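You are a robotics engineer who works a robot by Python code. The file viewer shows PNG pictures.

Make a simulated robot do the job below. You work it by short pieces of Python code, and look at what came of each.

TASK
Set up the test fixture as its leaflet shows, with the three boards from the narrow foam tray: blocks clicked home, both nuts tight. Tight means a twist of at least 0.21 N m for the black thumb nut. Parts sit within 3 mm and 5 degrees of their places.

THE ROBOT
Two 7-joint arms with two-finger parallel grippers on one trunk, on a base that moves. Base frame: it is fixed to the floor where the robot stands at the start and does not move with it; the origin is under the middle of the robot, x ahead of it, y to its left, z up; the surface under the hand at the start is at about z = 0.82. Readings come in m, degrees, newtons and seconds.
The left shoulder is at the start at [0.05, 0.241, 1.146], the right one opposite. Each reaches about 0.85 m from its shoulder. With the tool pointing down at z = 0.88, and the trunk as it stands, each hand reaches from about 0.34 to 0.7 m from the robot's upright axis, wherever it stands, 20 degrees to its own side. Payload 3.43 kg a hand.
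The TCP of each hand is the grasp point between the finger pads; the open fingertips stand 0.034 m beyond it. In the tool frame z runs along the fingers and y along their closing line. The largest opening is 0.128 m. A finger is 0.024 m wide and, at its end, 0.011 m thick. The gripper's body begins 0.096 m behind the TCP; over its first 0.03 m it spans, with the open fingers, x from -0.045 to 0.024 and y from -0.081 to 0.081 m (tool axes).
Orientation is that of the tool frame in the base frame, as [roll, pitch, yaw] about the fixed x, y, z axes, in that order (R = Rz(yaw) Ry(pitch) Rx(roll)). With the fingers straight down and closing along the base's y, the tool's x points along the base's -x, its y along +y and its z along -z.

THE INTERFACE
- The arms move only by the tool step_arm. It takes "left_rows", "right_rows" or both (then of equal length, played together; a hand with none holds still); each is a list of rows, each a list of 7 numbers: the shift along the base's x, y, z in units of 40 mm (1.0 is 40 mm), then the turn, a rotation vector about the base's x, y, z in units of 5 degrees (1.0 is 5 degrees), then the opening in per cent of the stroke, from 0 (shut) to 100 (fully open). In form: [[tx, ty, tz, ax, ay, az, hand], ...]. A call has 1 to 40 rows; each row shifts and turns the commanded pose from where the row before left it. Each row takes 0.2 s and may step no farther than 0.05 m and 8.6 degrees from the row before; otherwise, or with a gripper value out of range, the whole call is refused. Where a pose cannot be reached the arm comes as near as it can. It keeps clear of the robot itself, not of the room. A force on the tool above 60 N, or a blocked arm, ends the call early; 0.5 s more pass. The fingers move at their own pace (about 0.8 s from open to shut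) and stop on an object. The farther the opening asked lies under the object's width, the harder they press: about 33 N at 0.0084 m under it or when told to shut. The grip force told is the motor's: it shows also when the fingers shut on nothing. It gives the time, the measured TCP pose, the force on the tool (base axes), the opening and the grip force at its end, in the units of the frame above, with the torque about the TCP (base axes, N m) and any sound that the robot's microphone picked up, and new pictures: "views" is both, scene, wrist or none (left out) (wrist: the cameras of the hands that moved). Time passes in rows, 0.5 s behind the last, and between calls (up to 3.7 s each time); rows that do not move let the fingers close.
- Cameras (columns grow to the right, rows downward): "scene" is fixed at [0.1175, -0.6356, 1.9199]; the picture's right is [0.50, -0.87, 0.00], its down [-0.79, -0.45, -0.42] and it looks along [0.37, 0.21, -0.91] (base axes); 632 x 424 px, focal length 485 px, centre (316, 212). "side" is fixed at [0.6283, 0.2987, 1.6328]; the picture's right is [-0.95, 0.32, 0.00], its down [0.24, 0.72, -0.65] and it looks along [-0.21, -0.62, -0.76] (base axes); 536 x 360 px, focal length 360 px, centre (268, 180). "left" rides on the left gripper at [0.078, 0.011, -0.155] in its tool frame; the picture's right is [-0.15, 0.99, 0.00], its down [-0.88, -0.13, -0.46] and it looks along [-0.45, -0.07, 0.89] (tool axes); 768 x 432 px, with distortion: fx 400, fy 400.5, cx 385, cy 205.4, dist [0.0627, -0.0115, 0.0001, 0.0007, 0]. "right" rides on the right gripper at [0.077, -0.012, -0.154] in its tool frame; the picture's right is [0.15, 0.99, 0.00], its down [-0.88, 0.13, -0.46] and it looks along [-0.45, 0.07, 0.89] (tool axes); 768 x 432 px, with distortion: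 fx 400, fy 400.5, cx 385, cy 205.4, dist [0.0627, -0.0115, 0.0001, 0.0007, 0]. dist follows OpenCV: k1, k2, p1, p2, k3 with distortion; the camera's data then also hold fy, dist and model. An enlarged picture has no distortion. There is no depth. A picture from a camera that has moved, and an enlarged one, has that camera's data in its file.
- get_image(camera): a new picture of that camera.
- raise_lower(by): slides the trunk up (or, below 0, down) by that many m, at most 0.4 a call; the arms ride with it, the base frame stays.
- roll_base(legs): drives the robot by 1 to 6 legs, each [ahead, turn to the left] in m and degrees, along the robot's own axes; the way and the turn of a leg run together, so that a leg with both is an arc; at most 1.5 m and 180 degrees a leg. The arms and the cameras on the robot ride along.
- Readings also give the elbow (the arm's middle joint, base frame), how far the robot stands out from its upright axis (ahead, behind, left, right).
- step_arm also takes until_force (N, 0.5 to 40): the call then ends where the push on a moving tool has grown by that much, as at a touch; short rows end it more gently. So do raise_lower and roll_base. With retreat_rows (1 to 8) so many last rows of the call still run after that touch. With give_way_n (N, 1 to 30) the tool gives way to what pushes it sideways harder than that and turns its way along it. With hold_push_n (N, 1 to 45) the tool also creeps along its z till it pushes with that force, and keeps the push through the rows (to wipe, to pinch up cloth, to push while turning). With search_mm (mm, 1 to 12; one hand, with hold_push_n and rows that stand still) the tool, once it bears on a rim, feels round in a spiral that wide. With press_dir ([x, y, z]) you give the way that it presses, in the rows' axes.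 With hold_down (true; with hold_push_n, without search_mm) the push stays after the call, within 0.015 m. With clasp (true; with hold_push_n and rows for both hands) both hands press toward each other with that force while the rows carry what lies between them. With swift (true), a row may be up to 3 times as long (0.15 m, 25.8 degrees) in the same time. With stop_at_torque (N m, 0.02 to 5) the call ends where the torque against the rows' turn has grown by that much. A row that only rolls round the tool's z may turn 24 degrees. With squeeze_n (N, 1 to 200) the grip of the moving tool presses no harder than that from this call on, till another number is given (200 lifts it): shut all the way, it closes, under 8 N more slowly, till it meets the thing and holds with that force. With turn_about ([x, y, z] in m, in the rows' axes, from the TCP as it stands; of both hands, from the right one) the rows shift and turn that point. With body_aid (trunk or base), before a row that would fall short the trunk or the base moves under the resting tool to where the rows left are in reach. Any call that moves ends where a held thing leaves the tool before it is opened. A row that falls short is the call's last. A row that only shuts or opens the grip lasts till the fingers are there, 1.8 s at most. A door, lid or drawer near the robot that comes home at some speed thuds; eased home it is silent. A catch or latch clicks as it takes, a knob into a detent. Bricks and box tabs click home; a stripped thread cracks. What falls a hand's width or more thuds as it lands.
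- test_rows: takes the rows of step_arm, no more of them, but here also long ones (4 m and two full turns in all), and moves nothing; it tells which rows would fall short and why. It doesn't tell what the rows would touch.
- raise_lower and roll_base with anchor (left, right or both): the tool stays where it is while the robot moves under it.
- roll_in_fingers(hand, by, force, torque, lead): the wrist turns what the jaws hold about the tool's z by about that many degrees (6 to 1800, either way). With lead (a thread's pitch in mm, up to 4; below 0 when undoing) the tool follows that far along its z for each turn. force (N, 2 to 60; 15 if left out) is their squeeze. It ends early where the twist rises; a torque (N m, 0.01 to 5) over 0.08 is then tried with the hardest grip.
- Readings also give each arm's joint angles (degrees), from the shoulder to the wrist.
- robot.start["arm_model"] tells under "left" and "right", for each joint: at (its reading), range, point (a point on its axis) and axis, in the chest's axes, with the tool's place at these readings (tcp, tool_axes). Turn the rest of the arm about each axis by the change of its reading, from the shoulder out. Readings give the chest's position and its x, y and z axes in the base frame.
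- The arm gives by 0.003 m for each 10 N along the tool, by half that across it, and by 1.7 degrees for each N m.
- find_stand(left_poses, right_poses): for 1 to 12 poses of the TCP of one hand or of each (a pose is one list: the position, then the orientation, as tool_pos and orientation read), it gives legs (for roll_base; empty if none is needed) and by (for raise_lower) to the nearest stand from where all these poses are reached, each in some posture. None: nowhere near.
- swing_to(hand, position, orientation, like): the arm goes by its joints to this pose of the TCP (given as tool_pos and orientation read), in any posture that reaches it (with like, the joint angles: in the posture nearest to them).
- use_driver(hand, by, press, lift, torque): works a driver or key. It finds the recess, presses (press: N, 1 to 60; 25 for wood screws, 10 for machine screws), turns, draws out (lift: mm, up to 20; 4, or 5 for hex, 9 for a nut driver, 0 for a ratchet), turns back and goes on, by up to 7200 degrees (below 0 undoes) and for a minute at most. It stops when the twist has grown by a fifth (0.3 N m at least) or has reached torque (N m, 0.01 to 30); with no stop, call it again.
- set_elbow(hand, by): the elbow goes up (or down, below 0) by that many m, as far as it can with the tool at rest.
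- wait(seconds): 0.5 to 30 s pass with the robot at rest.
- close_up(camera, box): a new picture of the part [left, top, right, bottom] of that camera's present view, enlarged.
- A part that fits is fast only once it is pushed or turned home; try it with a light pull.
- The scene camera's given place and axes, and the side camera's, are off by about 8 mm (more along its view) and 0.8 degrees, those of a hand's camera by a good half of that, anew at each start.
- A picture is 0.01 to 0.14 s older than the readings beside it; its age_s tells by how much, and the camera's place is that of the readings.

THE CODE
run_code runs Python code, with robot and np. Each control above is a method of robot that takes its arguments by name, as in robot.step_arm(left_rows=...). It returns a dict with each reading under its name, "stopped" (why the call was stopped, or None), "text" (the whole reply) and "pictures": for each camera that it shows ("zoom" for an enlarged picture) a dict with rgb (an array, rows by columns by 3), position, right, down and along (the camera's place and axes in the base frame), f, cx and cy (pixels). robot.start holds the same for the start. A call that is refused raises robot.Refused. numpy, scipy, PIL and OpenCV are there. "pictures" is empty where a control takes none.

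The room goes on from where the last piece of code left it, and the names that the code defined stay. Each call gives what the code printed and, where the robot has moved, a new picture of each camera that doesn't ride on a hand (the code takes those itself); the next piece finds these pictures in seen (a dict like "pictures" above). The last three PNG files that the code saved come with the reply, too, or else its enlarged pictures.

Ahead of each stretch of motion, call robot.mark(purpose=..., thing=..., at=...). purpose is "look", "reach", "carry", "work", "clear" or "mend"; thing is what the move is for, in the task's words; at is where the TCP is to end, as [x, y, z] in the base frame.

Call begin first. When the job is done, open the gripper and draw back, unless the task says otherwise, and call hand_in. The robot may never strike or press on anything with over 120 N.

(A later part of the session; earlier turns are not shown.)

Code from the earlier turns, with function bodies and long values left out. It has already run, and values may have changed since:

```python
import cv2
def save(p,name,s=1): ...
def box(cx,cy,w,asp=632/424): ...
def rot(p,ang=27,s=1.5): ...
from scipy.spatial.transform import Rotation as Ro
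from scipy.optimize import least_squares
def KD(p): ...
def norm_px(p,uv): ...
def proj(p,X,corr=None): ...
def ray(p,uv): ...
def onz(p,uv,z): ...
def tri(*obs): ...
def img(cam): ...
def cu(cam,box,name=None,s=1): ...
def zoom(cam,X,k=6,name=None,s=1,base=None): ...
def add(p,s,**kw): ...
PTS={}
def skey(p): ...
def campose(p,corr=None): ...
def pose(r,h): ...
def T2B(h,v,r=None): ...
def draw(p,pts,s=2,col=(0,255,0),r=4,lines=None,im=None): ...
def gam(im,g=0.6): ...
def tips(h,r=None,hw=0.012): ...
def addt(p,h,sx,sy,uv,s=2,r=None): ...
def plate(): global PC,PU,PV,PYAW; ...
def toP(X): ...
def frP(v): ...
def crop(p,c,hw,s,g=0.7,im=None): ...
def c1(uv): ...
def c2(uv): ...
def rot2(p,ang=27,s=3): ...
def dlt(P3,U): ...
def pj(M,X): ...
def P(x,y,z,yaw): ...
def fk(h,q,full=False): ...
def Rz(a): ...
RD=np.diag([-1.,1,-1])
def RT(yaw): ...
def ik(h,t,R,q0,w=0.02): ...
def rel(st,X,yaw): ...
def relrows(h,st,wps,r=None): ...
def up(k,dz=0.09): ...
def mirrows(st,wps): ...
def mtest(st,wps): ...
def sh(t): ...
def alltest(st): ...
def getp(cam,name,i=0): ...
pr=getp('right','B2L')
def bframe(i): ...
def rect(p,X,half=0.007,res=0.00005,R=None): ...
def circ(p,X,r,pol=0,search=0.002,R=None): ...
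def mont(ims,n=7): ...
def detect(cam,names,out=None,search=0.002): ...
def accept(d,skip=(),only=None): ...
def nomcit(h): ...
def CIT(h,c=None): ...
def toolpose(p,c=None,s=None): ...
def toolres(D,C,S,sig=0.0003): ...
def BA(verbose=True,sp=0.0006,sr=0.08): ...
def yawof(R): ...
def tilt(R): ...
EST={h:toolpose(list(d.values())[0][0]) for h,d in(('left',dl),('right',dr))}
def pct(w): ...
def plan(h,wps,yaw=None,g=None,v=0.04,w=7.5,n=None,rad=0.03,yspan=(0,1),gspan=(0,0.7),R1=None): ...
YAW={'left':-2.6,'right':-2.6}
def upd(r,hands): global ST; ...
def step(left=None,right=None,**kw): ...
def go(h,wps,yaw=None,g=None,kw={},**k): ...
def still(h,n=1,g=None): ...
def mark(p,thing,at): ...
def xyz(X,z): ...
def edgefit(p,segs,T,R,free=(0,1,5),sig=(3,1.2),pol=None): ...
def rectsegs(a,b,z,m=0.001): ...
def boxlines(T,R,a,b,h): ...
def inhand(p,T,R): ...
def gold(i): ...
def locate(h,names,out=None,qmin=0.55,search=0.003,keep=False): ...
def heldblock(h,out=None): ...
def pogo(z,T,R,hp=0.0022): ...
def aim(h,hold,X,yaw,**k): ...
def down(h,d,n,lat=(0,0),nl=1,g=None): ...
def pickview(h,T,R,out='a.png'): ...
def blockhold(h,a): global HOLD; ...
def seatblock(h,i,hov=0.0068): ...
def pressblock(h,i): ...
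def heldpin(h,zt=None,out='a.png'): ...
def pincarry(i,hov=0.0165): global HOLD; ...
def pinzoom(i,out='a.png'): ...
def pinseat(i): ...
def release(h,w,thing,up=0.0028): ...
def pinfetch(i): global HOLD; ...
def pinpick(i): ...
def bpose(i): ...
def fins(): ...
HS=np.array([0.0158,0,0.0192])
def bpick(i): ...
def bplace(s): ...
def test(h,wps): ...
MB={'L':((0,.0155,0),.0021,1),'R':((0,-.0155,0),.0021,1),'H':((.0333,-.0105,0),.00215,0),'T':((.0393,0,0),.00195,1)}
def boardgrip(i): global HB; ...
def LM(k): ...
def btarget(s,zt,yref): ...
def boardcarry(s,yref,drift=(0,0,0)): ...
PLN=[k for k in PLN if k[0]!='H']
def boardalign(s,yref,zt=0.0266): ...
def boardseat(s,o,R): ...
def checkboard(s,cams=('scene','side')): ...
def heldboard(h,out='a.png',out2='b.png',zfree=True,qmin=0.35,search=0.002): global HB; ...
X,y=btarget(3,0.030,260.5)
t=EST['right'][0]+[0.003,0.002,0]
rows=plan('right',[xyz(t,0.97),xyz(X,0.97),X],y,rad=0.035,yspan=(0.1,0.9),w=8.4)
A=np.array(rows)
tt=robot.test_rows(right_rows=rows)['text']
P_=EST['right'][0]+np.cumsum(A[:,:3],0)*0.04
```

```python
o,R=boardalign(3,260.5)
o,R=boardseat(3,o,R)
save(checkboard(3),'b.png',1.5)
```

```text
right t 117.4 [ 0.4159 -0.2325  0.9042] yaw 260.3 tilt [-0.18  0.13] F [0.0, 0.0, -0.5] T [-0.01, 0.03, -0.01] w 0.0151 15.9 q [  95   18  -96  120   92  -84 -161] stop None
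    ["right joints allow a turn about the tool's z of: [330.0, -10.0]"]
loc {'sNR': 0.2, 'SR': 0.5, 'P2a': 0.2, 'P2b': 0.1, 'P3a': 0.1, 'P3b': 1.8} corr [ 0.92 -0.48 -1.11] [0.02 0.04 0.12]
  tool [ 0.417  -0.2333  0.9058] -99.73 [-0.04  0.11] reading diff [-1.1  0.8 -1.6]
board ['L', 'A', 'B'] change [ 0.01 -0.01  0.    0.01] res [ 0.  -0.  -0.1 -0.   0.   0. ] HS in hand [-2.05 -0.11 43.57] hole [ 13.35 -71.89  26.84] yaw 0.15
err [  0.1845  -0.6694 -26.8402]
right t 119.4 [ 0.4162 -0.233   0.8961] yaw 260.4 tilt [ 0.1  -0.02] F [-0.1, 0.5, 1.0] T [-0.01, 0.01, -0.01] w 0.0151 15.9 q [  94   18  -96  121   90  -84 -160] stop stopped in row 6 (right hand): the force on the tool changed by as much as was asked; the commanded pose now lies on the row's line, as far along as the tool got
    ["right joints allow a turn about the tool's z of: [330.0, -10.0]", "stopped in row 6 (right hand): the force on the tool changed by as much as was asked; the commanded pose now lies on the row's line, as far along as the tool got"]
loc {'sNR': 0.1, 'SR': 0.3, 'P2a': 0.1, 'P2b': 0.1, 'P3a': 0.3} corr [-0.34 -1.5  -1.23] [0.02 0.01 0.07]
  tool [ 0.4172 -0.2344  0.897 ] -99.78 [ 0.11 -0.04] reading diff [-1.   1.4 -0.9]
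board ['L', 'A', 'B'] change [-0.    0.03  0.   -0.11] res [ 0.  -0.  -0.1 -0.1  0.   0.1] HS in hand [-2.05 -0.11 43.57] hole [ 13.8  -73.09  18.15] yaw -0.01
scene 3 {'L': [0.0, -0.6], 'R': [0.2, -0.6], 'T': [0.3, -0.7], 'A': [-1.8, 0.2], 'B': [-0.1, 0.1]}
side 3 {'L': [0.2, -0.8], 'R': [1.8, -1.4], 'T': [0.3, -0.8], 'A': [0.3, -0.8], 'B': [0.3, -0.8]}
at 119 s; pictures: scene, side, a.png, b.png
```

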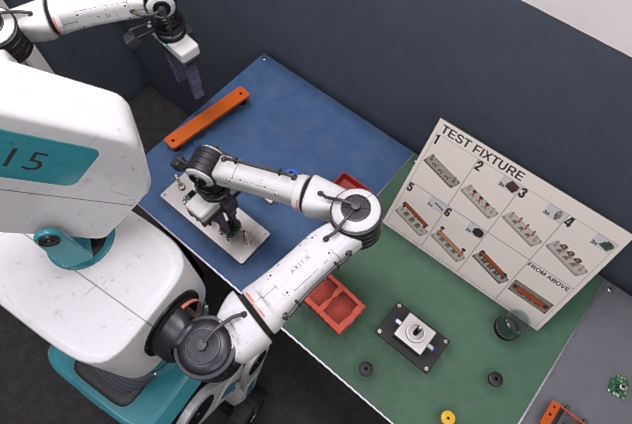

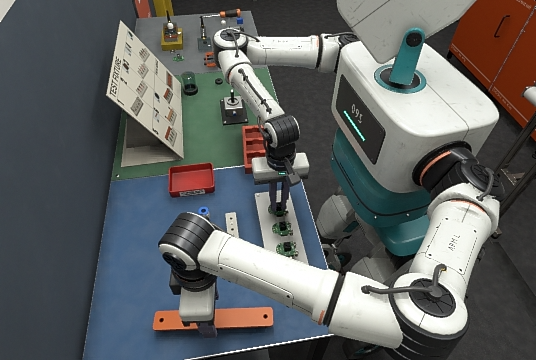

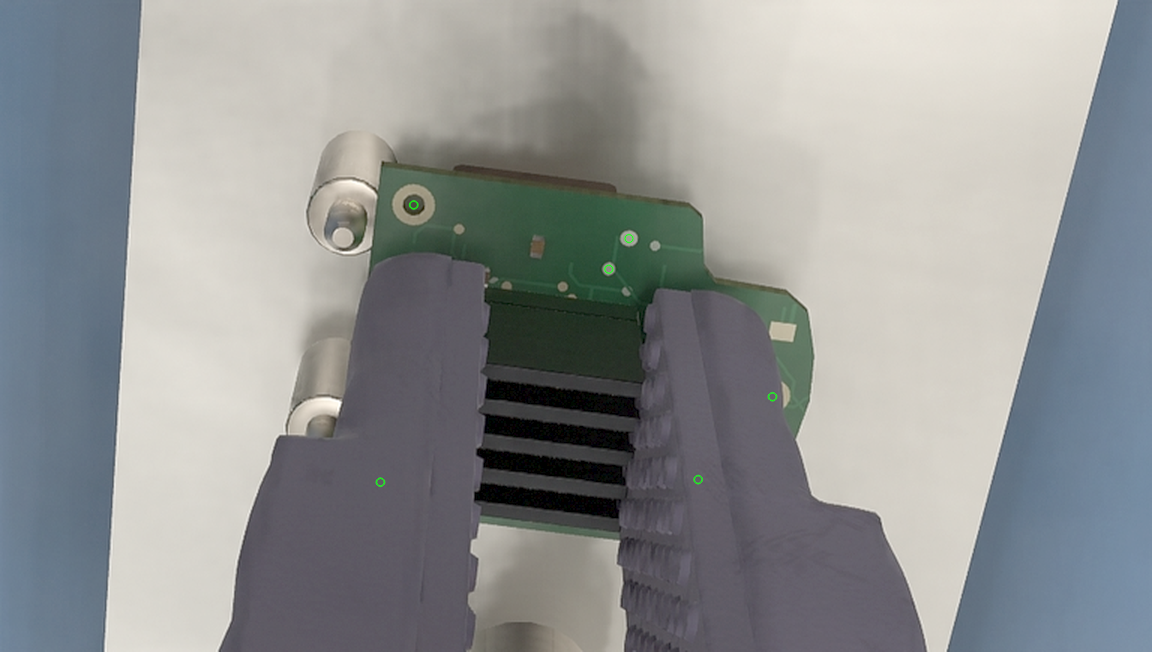

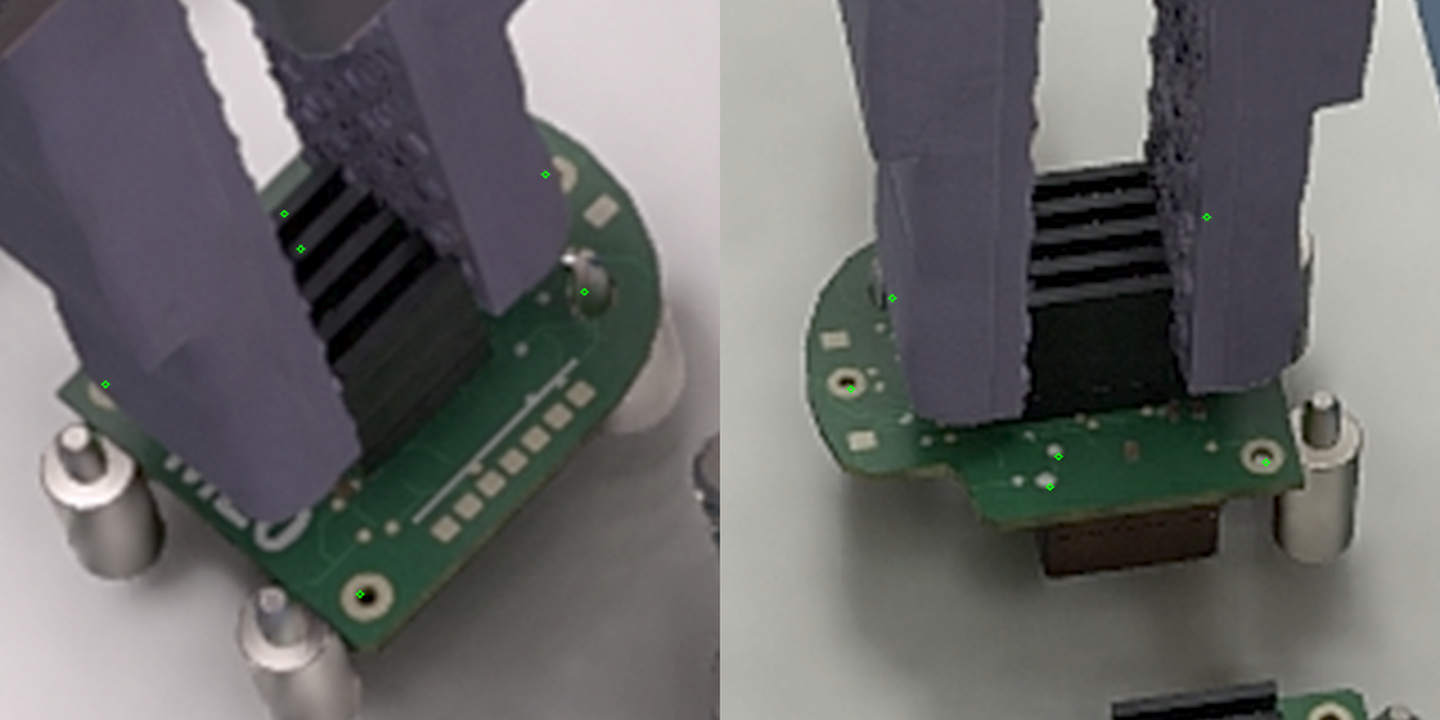

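```python
release('right',0.0235,'board',0.0)
def both(Lr,Rr,dl=0):
    Lr=still('left',dl)+Lr; n=max(len(Lr),len(Rr))
    Lr=Lr+[[0,0,0,0,0,0,Lr[-1][6]]]*(n-len(Lr)); Rr=Rr+[[0,0,0,0,0,0,Rr[-1][6]]]*(n-len(Rr))
    t=robot.test_rows(left_rows=Lr,right_rows=Rr)['text']
    if not t.startswith('every'): raise RuntimeError(t)
    return step(left=Lr,right=Rr)
d=detect('scene',['barN','barF','N1','N2'],'c.png'); print({k:v[3] for k,v in d.items()})
BARC=(PTS['barN']+PTS['barF'])/2; dd=PTS['barF']-PTS['barN']; BARY=np.degrees(np.arctan2(dd[1],dd[0])); print(BARC,BARY,PTS['N1'])
t=EST['right'][0]
Rr=plan('right',[xyz(t,0.96),xyz(PTS['N1'],0.955),xyz(PTS['N1'],0.89)],120,pct(0.05),rad=0.03,yspan=(0.08,0.9),gspan=(0.2,0.5),w=8.2)
Lr=plan('left',[xyz(BARC,0.945),xyz(BARC,0.903)],BARY,n=10)
mark('reach','bar',xyz(BARC,0.873))
r=both(Lr,Rr,len(Rr)-10)
save(np.vstack([checkboard(2),checkboard(3)]),'b.png'); save(img('left'),'a.png',1.5)
```

```text
right t 120.5 [ 0.4162 -0.233   0.8961] yaw 260.4 tilt [ 0.1  -0.02] F [-0.2, 0.7, -0.1] T [-0.01, -0.01, 0.02] w 0.0232 0.1 q [  94   18  -96  121   90  -84 -160] stop None
    ["right joints allow a turn about the tool's z of: [330.0, -10.0]"]
{'barN': array([-0.35,  0.15]), 'barF': array([-0.6375,  0.1125]), 'N1': array([-0.0625, -0.125 ]), 'N2': array([-0.075, -0.075])}
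[ 0.6498 -0.0033  0.8574] -16.775033081269346 [ 0.2982 -0.6636  0.8343]
Traceback (most recent call last):
  File "code78", line 15, in <module>
    r=both(Lr,Rr,len(Rr)-10)
  File "code78", line 7, in both
    if not t.startswith('every'): raise RuntimeError(t)
                                  ^^^^^^^^^^^^^^^^^^^^^
RuntimeError: right hand would fall short: row 11, 12, 13, 14, 15, 16, 18 (row 11: joint 4 at its end (1 is at the shoulder); short by 0.017 m and 5.0 degrees; another posture of the arm reaches the last pose; with body_aid the robot looks for a place from which the rows are in reach)
at 121 s; pictures: scene, side, c.png
```

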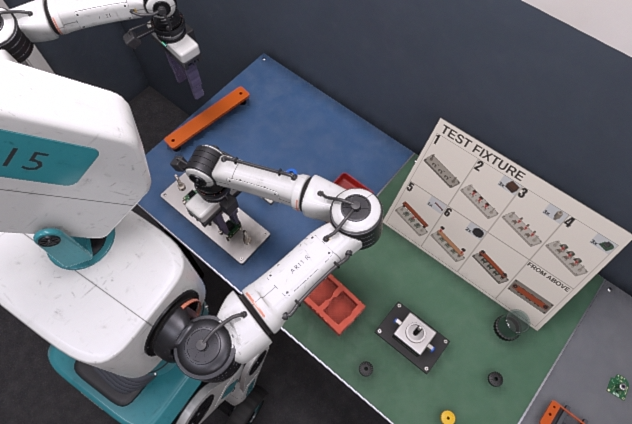

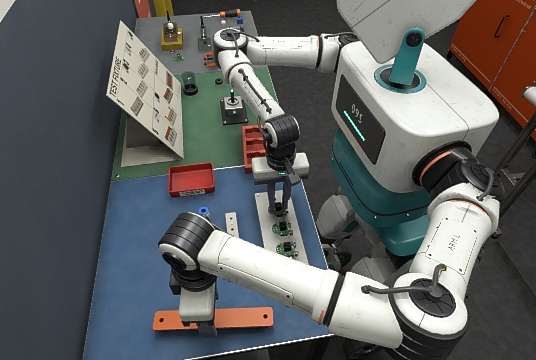

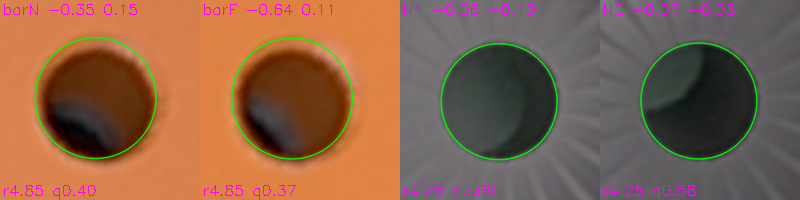

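```python
VIA=np.array([0.40,-0.56,0.96])
Rr=plan('right',[xyz(t,0.96),VIA,xyz(PTS['N1'],0.95),xyz(PTS['N1'],0.89)],120,pct(0.05),rad=0.035,yspan=(0.08,0.9),gspan=(0.2,0.5),w=8.2)
r=both(Lr,Rr,len(Rr)-10)
save(np.vstack([checkboard(2),checkboard(3)]),'b.png'); save(img('left'),'a.png',1.5)
z=zoom('right',PTS['N1'],3); save(gam(draw(z,[PTS['N1']],1.5)),'c.png')
```

```text
left t 125.7 [ 0.6479 -0.0035  0.9008] yaw -16.8 tilt [ 0.26 -0.18] F [0.3, 0.6, -1.1] T [-0.04, -0.03, 0.01] w 0.0595 0.1 q [ 100   38 -107   85  -81   80 -149] stop None
right t 125.7 [ 0.2973 -0.6632  0.8902] yaw 119.8 tilt [0.17 0.1 ] F [-0.2, -0.3, -0.1] T [-0.02, -0.03, -0.04] w 0.0501 0.0 q [  97  120 -100  136   85  -90 -107] stop None
    ["left joints allow a turn about the tool's z of: [20.0, -330.0]", "right joints allow a turn about the tool's z of: [280.0, -60.0]"]
scene 2 {'L': [-0.2, 0.6], 'R': [-0.1, 0.6], 'T': [-0.1, 0.7], 'A': [-0.9, -0.0], 'B': [0.0, -1.7]}
side 2 {'L': [-0.3, 0.5], 'R': [-0.2, 0.5], 'T': [-0.1, 0.7], 'A': [-0.2, 0.6], 'B': [-0.2, 0.7]}
scene 3 {'L': [0.2, -0.6], 'R': [0.2, -0.7], 'T': [0.3, -0.7], 'A': [0.2, -0.2], 'B': [-1.3, -0.4]}
side 3 {'L': [0.2, -0.7], 'R': [0.2, -0.7], 'T': [0.3, -0.7], 'A': [0.2, -0.7], 'B': [0.2, -0.7]}
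at 126 s; pictures: scene, side, b.png, a.png, c.png
```

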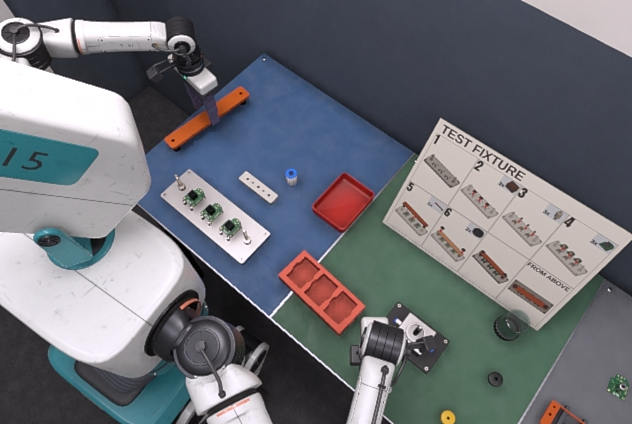

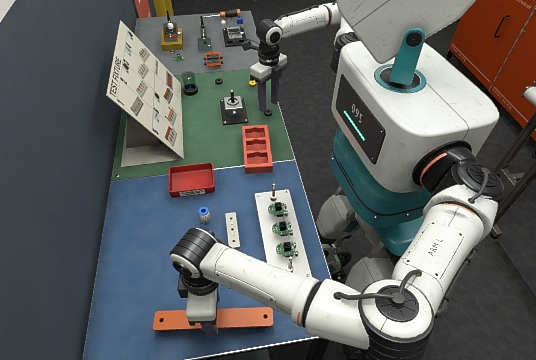

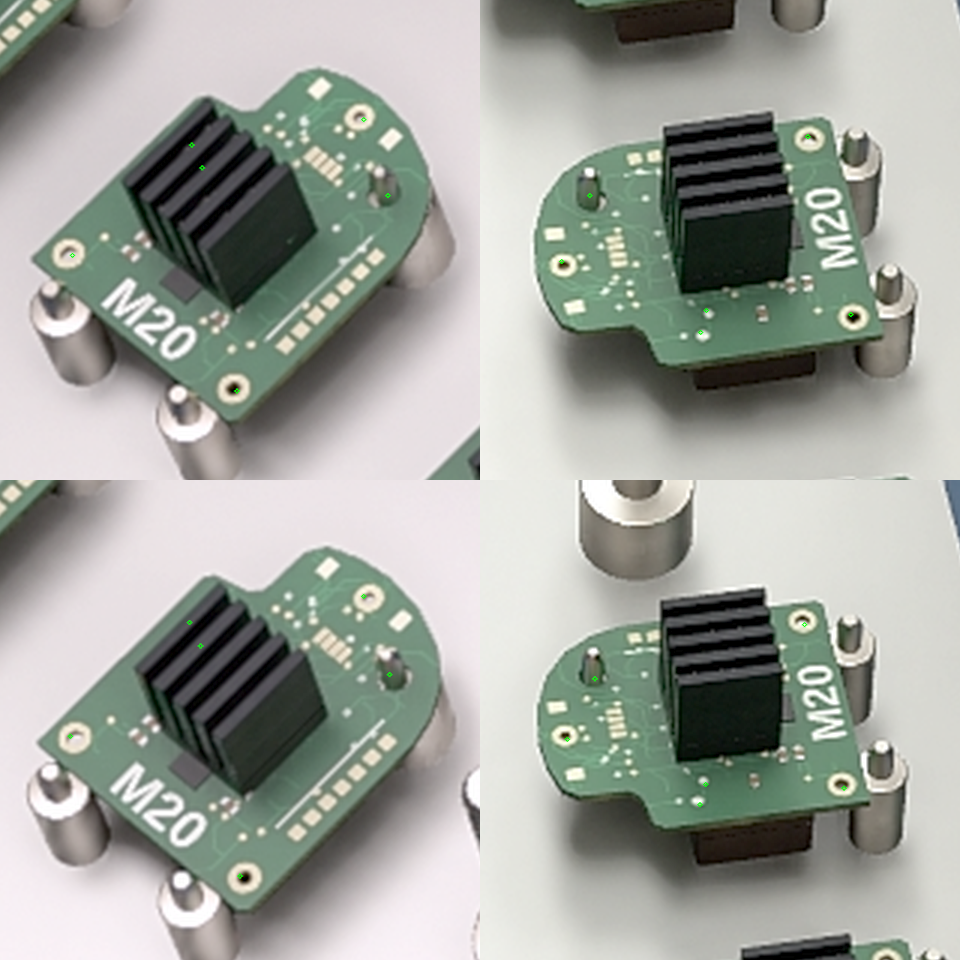

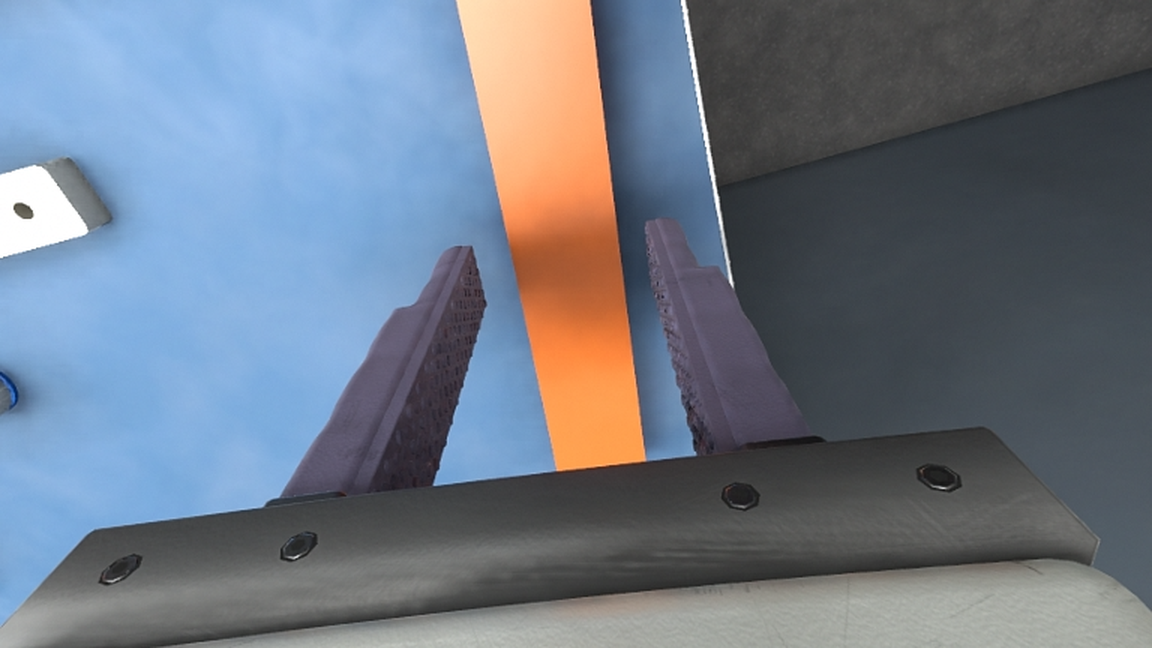

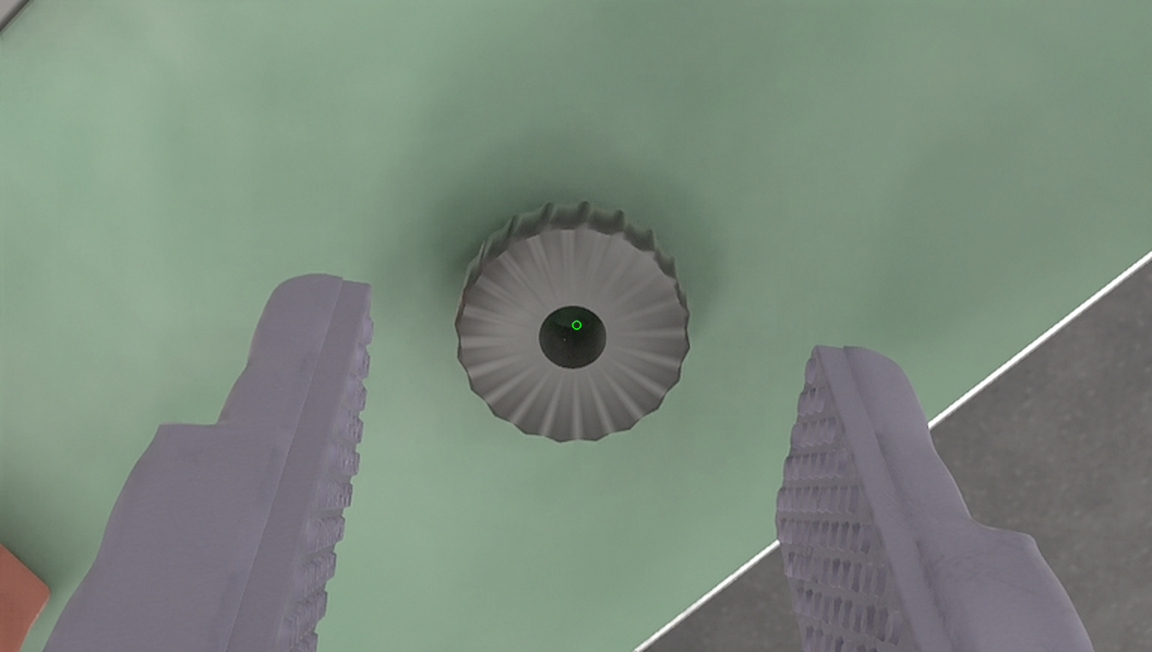

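```python
def barview(T,R,out=None,hw=0.02):
    z=zoom('left',T+R@[0.005,0,0],1.35)
    segs=[((a,s*hw,0),(b,s*hw,0)) for s in(-1,1) for a,b in((0.018,0.07),)]+[((-0.06,-hw,0),(-0.02,-hw,0))]
    T,R=edgefit(z,segs,T,R,free=(1,2,5),sig=(4,2,1))
    if out: save(gam(draw(z,[],2,lines=[T+np.array(s)@R.T for s in segs]),0.9),out)
    a,B=inhand(z,T,R); print('bar',T,yawof(R).round(2),'in hand',(a*1e3).round(2),Ro.from_matrix(B).as_rotvec(degrees=True).round(2)); return T,R,z
p=img('left'); E1=[onz(p,np.array(u)/1.5,BARC[2]) for u in[(458,0),(555,468),(591,0),(645,460)]]; print([((e-BARC)@RT(BARY)*1e3).round(1) for e in E1])
T,R,z=barview(BARC,RT(BARY),'a.png')
print(toolpose(z)[0],EST['left'][0])
```

```text
[array([ 86., -19.,   0.]), array([-103.1,  -20.4,    0. ]), array([80.3, 21. ,  0. ]), array([-104.3,   20.3,    0. ])]
bar [ 0.6499 -0.0027  0.8594] -16.83 in hand [-0.28  0.72 43.99] [-0.12  0.39  0.01]
[ 0.6492 -0.0031  0.9034] [ 0.6479 -0.0035  0.9008]
at 126 s; pictures: a.png
```

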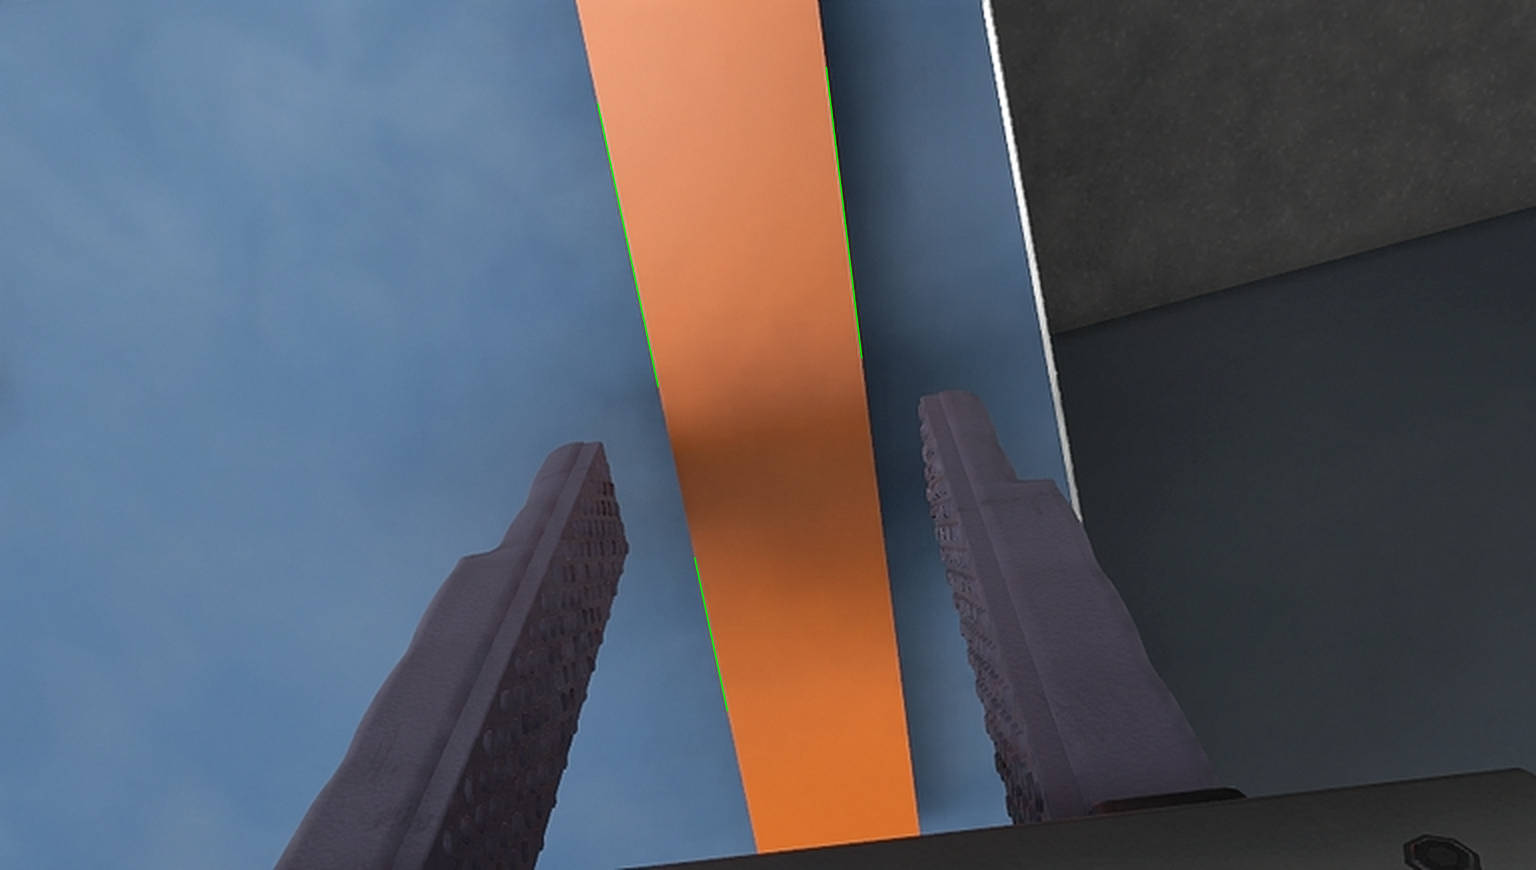

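```python
E=toolpose(z); EST['left']=(np.array([0.6485,-0.0037,0.9014]),E[1])
r=go('left',[xyz(BARC,0.873)],BARY,n=3)
r=step(left=still('left',1,0),squeeze_n=200)
def ring(r,n=24,z=0): 
    th=np.linspace(0,2*np.pi,n+1); P_=np.c_[r*np.cos(th),r*np.sin(th),0*th+z]; return [(P_[i],P_[i+1]) for i in range(n)]
ims=[]
for k in('barN','barF'):
    for cam in('scene','side'):
        z=zoom(cam,PTS[k],6); im,n=rect(z,PTS[k],0.025,0.000125,Rz(BARY)); im=im.copy()
        for d in(-160,160): cv2.line(im,(0,n+d),(2*n,n+d),(0,255,0),1)
        for d in(-128,128): cv2.line(im,(n+d,0),(n+d,2*n),(0,255,0),1)
        cv2.circle(im,(n,n),41,(0,255,0),1); ims.append(im)
save(mont(ims,2),'a.png')
T,R,z=barview(BARC,RT(BARY)); print(toolpose(z)[0])
```

```text
left t 126.6 [ 0.65   -0.0041  0.8741] yaw -16.8 tilt [-0.04  0.22] F [-0.1, 0.7, -0.3] T [0.01, -0.02, 0.03] w 0.0595 0.0 q [  97   37 -108   84  -83   77 -149] stop None
    ["left joints allow a turn about the tool's z of: [20.0, -330.0]"]
left t 127.7 [ 0.6505 -0.0046  0.8743] yaw -16.8 tilt [0.09 0.29] F [-0.5, 0.1, -0.4] T [0.04, 0.12, 0.02] w 0.0398 32.9 q [  97   37 -108   84  -83   77 -149] stop None
    ["left joints allow a turn about the tool's z of: [20.0, -330.0]"]
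bar [ 0.6492 -0.0052  0.8587] -16.76 in hand [ 0.27  0.18 15.64] [ 0.28 -0.04 -0.07]
[ 0.6494 -0.0055  0.8744]
at 128 s; pictures: scene, side, a.png
```

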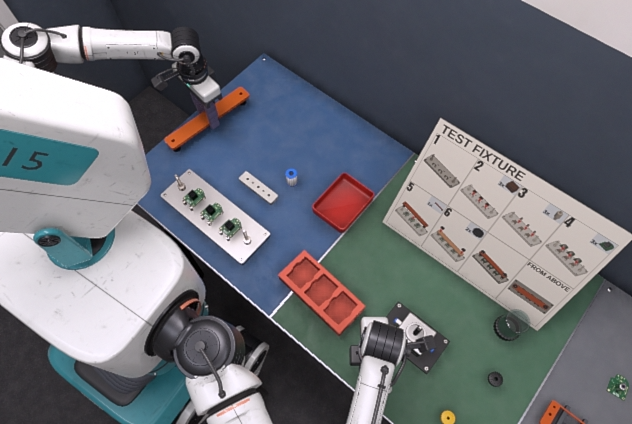

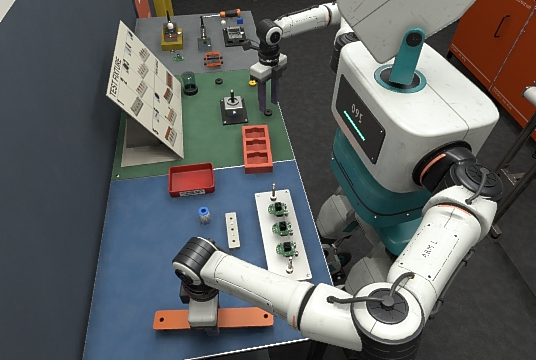

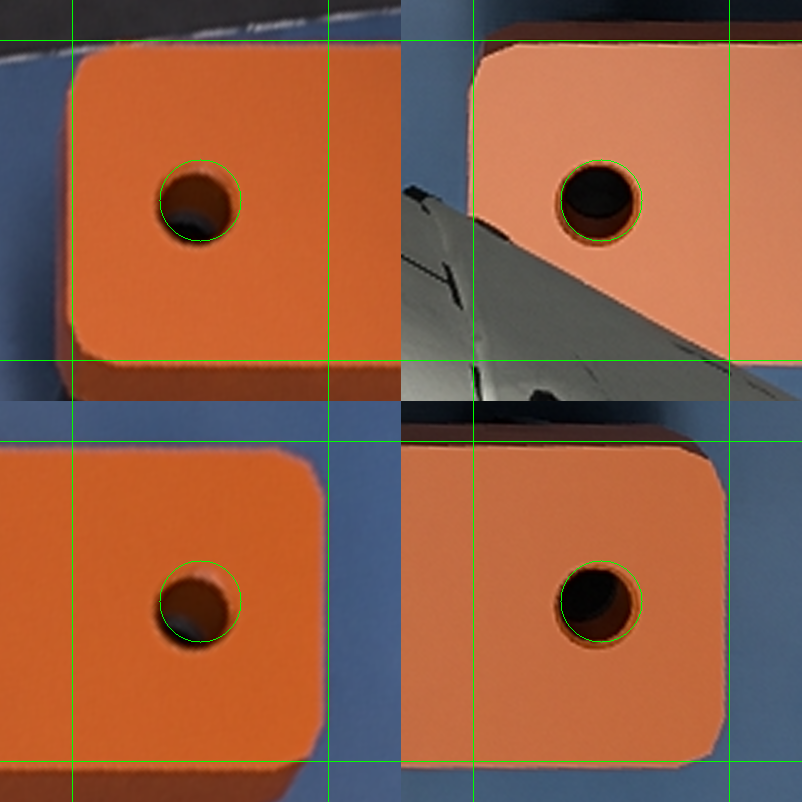

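```python
HOLD=np.array([0.0005,0.0001,0.016]); SC_=(PTS['SL']+PTS['SR'])/2; yP=PYAW+90
X=SC_+[0,0,0.038+0.007]-RT(yP)@HOLD; print(X); t=EST['left'][0]
mark('carry','bar',xyz(X,0.904))
r=go('left',[xyz(t,0.98),xyz(X,0.985),X],yP,rad=0.04,yspan=(0.14,0.85),w=6.5)
g=locate('left',PLN,'c.png')
save(img('left'),'b.png',1.5)
t,R=EST['left']; T,R,z=barview(t+R@HOLD,R); print(toP(T)*1e3,yawof(R)-yP)
def barends(T,R,out='a.png'):
    ims=[];zs=[]
    for s in(-1,1):
        for cam in('scene','side'):
            X=T+R@[s*0.112,0,0]; z=zoom(cam,X,6); zs.append((s,z)); im,n=rect(z,X,0.025,0.000125,R@RD); im=im.copy()
            for d in(-160,160): cv2.line(im,(0,n+d),(2*n,n+d),(0,255,0),1)
            for d in(-128,128): cv2.line(im,(n+d,0),(n+d,2*n),(0,255,0),1)
            cv2.circle(im,(n,n),41,(0,255,0),1); ims.append(im)
    save(mont(ims,2),out); return zs
zs=barends(T,R)
```

```text
[ 0.431  -0.1749  0.9594]
left t 132.8 [ 0.4298 -0.1742  0.9573] yaw 80.4 tilt [-0.03 -0.2 ] F [-0.7, -0.5, -0.9] T [0.01, -0.03, -0.02] w 0.0398 33.1 q [ 119   19 -108  120  -69   70   -4] stop None
    ["left joints allow a turn about the tool's z of: [170.0, -230.0]"]
loc {'P2a': 0.5, 'P2b': 0.4, 'P3a': 0.1} corr [ 0.42 -0.11 -1.14] [ 0.    0.01 -0.  ]
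  tool [ 0.4306 -0.1749  0.9598] 80.38 [ 0.06 -0.22] reading diff [-0.8  0.7 -2.5]
bar [ 0.4304 -0.1754  0.9438] 80.42 in hand [ 0.5   0.14 16.03] [ 0.    0.   -0.05]
[ -0.4185  -0.1788 108.4089] -0.05917973503699159
at 133 s; pictures: scene, side, c.png, b.png, a.png
```

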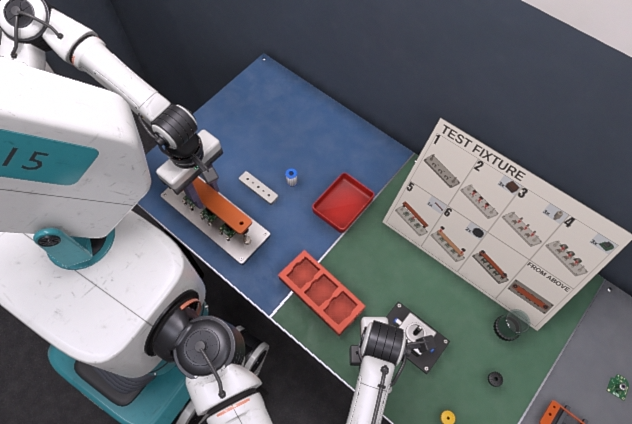

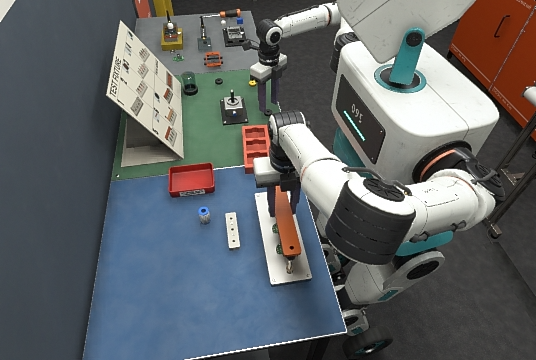

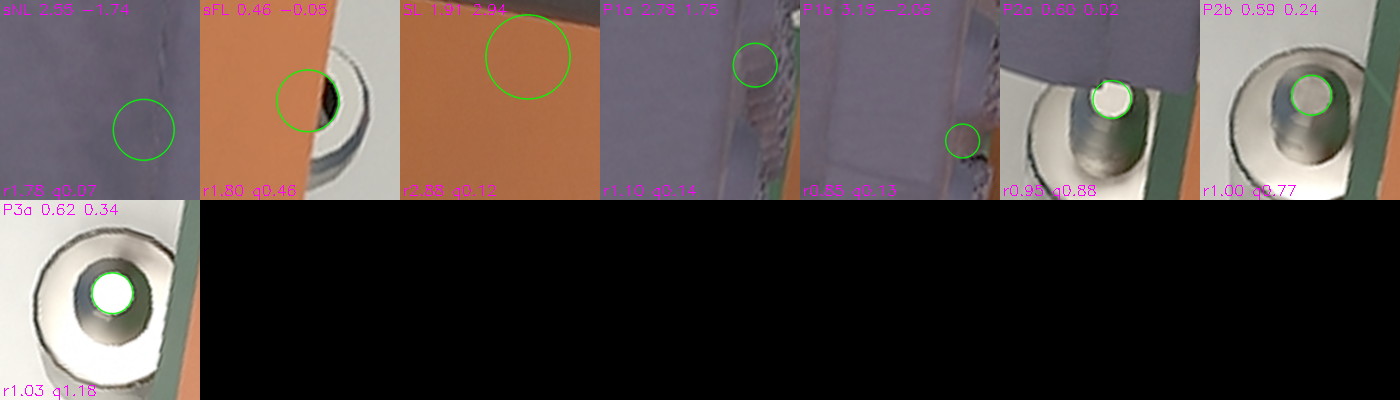

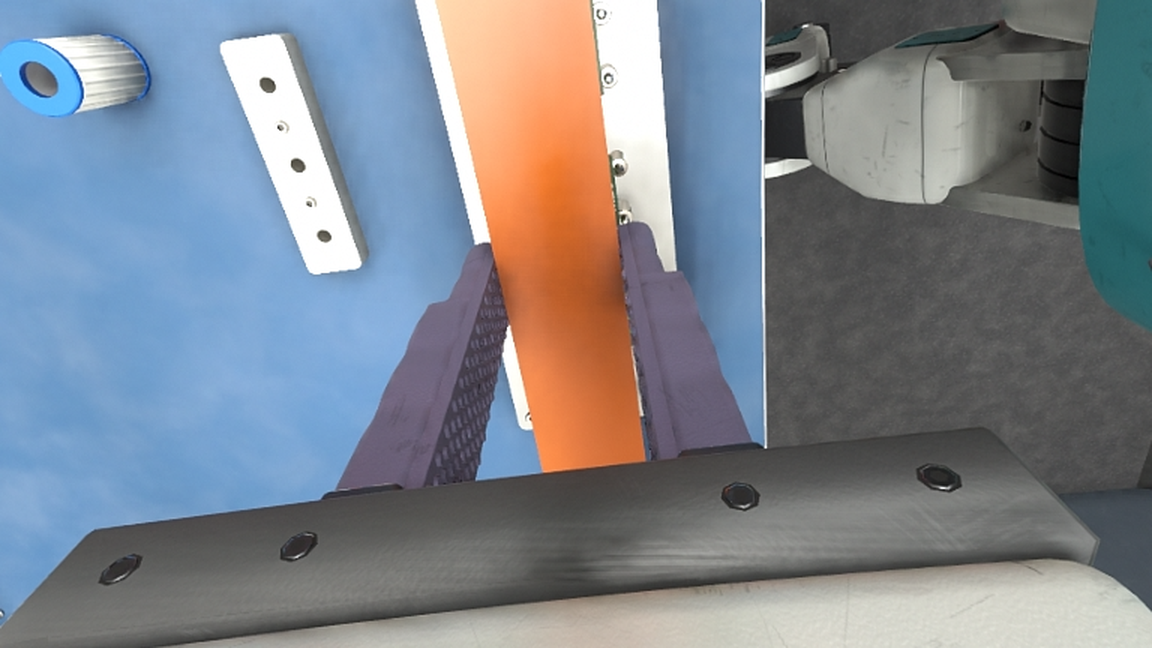

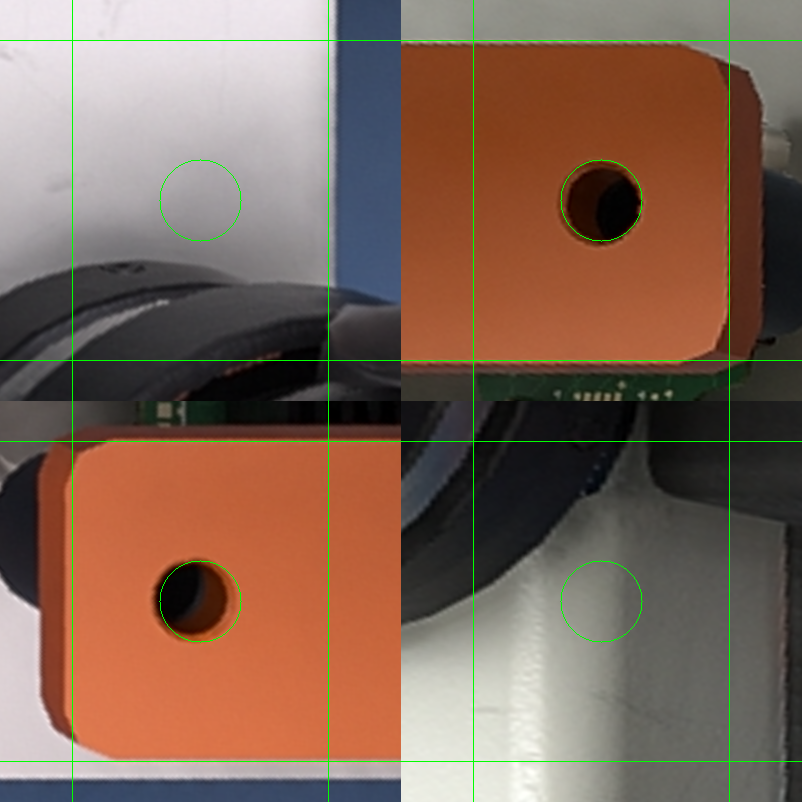

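```python
def barfit():
    g=locate('left',PLN+['rs1','rs2']); t,R=EST['left']; T,R,z=barview(t+R@HOLD,R); ob=[]
    for s,cam in((-1,'side'),(1,'scene')):
        X=T+R@[s*0.112,0,0]; z=zoom(cam,X,6)
        segs=[((s*0.016,-0.012,0),(s*0.016,0.012,0))]+[((s*0.008,b,0),(-s*0.02,b,0)) for b in(-0.02,0.02)]
        Xn,_=edgefit(z,segs,X,R,free=(0,1),sig=(1.2,0.7)); ob.append((s,z,proj(z,Xn)))
    def PR(x): return T+x[:3]*1e-3,Rz(x[3])@R
    def f(x): a,B=PR(x); return np.concatenate([(proj(z,a+B@[s*0.112,0,0])-uv)/0.3 for s,z,uv in ob]+[x[:3]/0.6,[x[3]/0.1]])
    s=least_squares(f,np.zeros(4)); T,R=PR(s.x); print('fit',s.x.round(2),(s.fun[:4]*.3).round(1))
    Hs=[T+R@[s_*0.112,0,0.038] for s_ in(-1,1)]; print('bush bottoms',[(toP(h)*1e3).round(2) for h in Hs]); return T,R,Hs
T,R,Hs=barfit()
e=SC_-np.mean(Hs,0); rows=down('left',-e[2]-0.0012,2,e[:2],2)
for x in rows: x[5]=float(yP-yawof(R))/10
r=step(left=rows); T,R,Hs=barfit(); zs=barends(T,R)
```

```text
loc {'P2a': 0.8, 'P2b': 0.2, 'P3a': 0.3, 'rs1': 0.1, 'rs2': 0.2} corr [ 0.39 -0.2  -0.88] [-0.01  0.03  0.02]
  tool [ 0.4306 -0.1749  0.9595] 80.36 [ 0.04 -0.21] reading diff [-0.8  0.7 -2.2]
bar [ 0.4304 -0.1754  0.9435] 80.41 in hand [ 0.5   0.14 16.03] [ 0.    0.   -0.05]
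fit [-0.04 -0.67 -0.52 -0.07] [ 0.1 -0.  -0.  -0.1]
bush bottoms [array([  0.  , 111.05,  69.24]), array([  -0.55, -112.95,   70.  ])]
left t 133.5 [ 0.4308 -0.1717  0.953 ] yaw 80.8 tilt [ 0.07 -0.21] F [-0.5, 0.7, -1.1] T [-0.01, 0.01, 0.01] w 0.0398 32.9 q [ 119   19 -109  121  -70   70   -3] stop None
    ["left joints allow a turn about the tool's z of: [170.0, -230.0]"]
loc {'sFL': 0.4, 'P2b': 0.0, 'P3a': 0.1, 'rs1': 0.1, 'rs2': 0.2} corr [ 0.34  0.61 -0.33] [-0.07 -0.01  0.11]
  tool [ 0.4316 -0.1731  0.9533] 80.91 [ 0.05 -0.22] reading diff [-0.8  1.4 -0.3]
bar [ 0.4314 -0.1737  0.937 ] 80.94 in hand [ 0.5   0.08 16.32] [-0.    0.   -0.03]
fit [-0.1  -0.65 -0.14 -0.04] [ 0.   0.  -0.  -0.1]
bush bottoms [array([ -0.4 , 112.95,  63.08]), array([   1.23, -111.05,   63.89])]
at 134 s; pictures: scene, side, a.png
```

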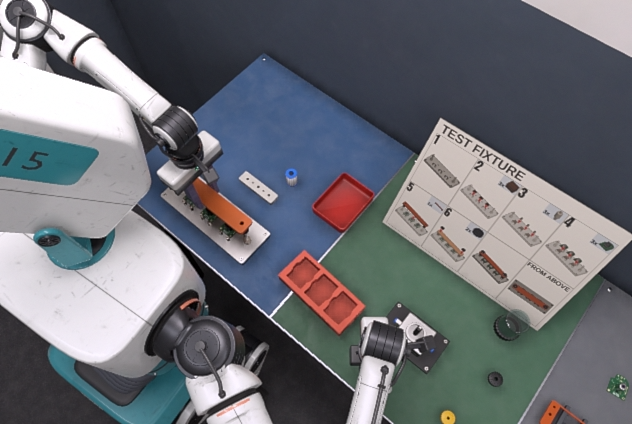

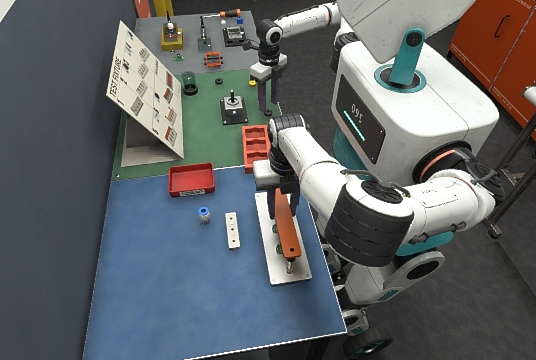

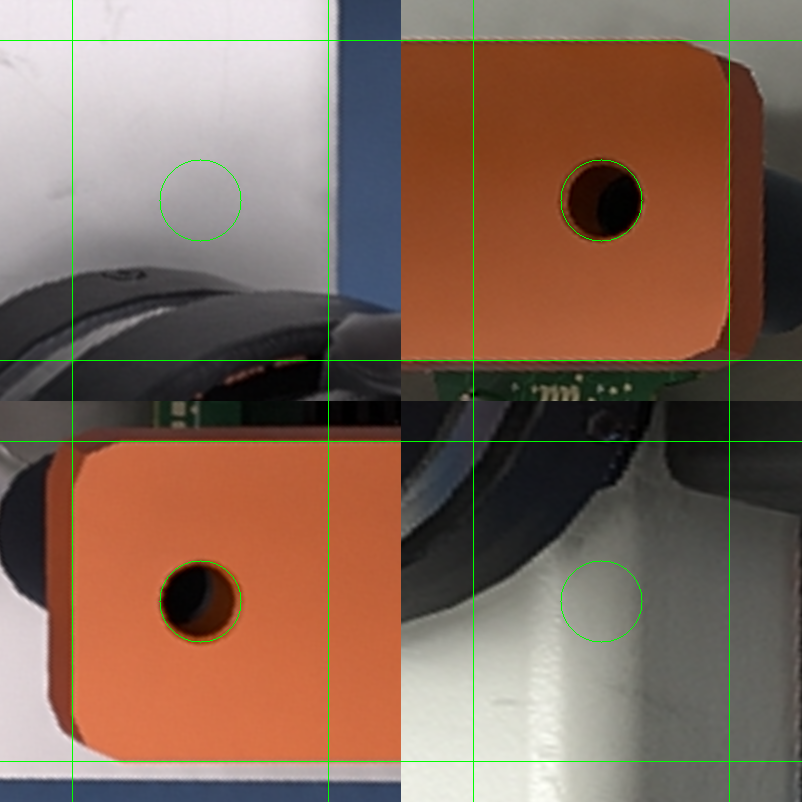

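```python
e=SC_-np.mean(Hs,0); rows=down('left',0.0003,1,e[:2]*0.65,1); rows[0][5]=float(yP-yawof(R))*0.6/5
rows+=down('left',0.004,3)+down('left',0.04,8)+down('left',0.007,4)
r=step(left=rows,until_force=10); T,R,Hs=barfit()
z=zoom('scene',PC+[0,0,0.04],4.5,'a.png',2); z=zoom('side',PC+[0,0,0.04]+PU*0.05,6,'b.png',2)
```

```text
left t 136.9 [ 0.4308 -0.1739  0.9036] yaw 80.4 tilt [ 0.1  -0.02] F [-0.6, -0.2, 4.8] T [0.27, -0.01, 0.03] w 0.0398 32.6 q [ 114   17 -114  121  -78   65    0] stop None
    ["left joints allow a turn about the tool's z of: [170.0, -220.0]"]
loc {'P3a': 0.2, 'rs1': 0.3, 'rs2': 0.2} corr [-0.07 -0.35  0.55] [-0.02  0.04 -0.06]
  tool [ 0.4313 -0.174   0.9036] 80.4 [ 0.1  -0.06] reading diff [-0.5  0.1  0. ]
bar [ 0.4312 -0.1745  0.8873] 80.42 in hand [ 0.5   0.07 16.32] [ 0.    0.   -0.02]
fit [-0.14 -0.81  0.07 -0.02] [ 0.  0. -0. -0.]
bush bottoms [array([  0.49, 112.06,  13.87]), array([   0.16, -111.94,   14.05])]
at 137 s; pictures: scene, side, a.png, b.png
```

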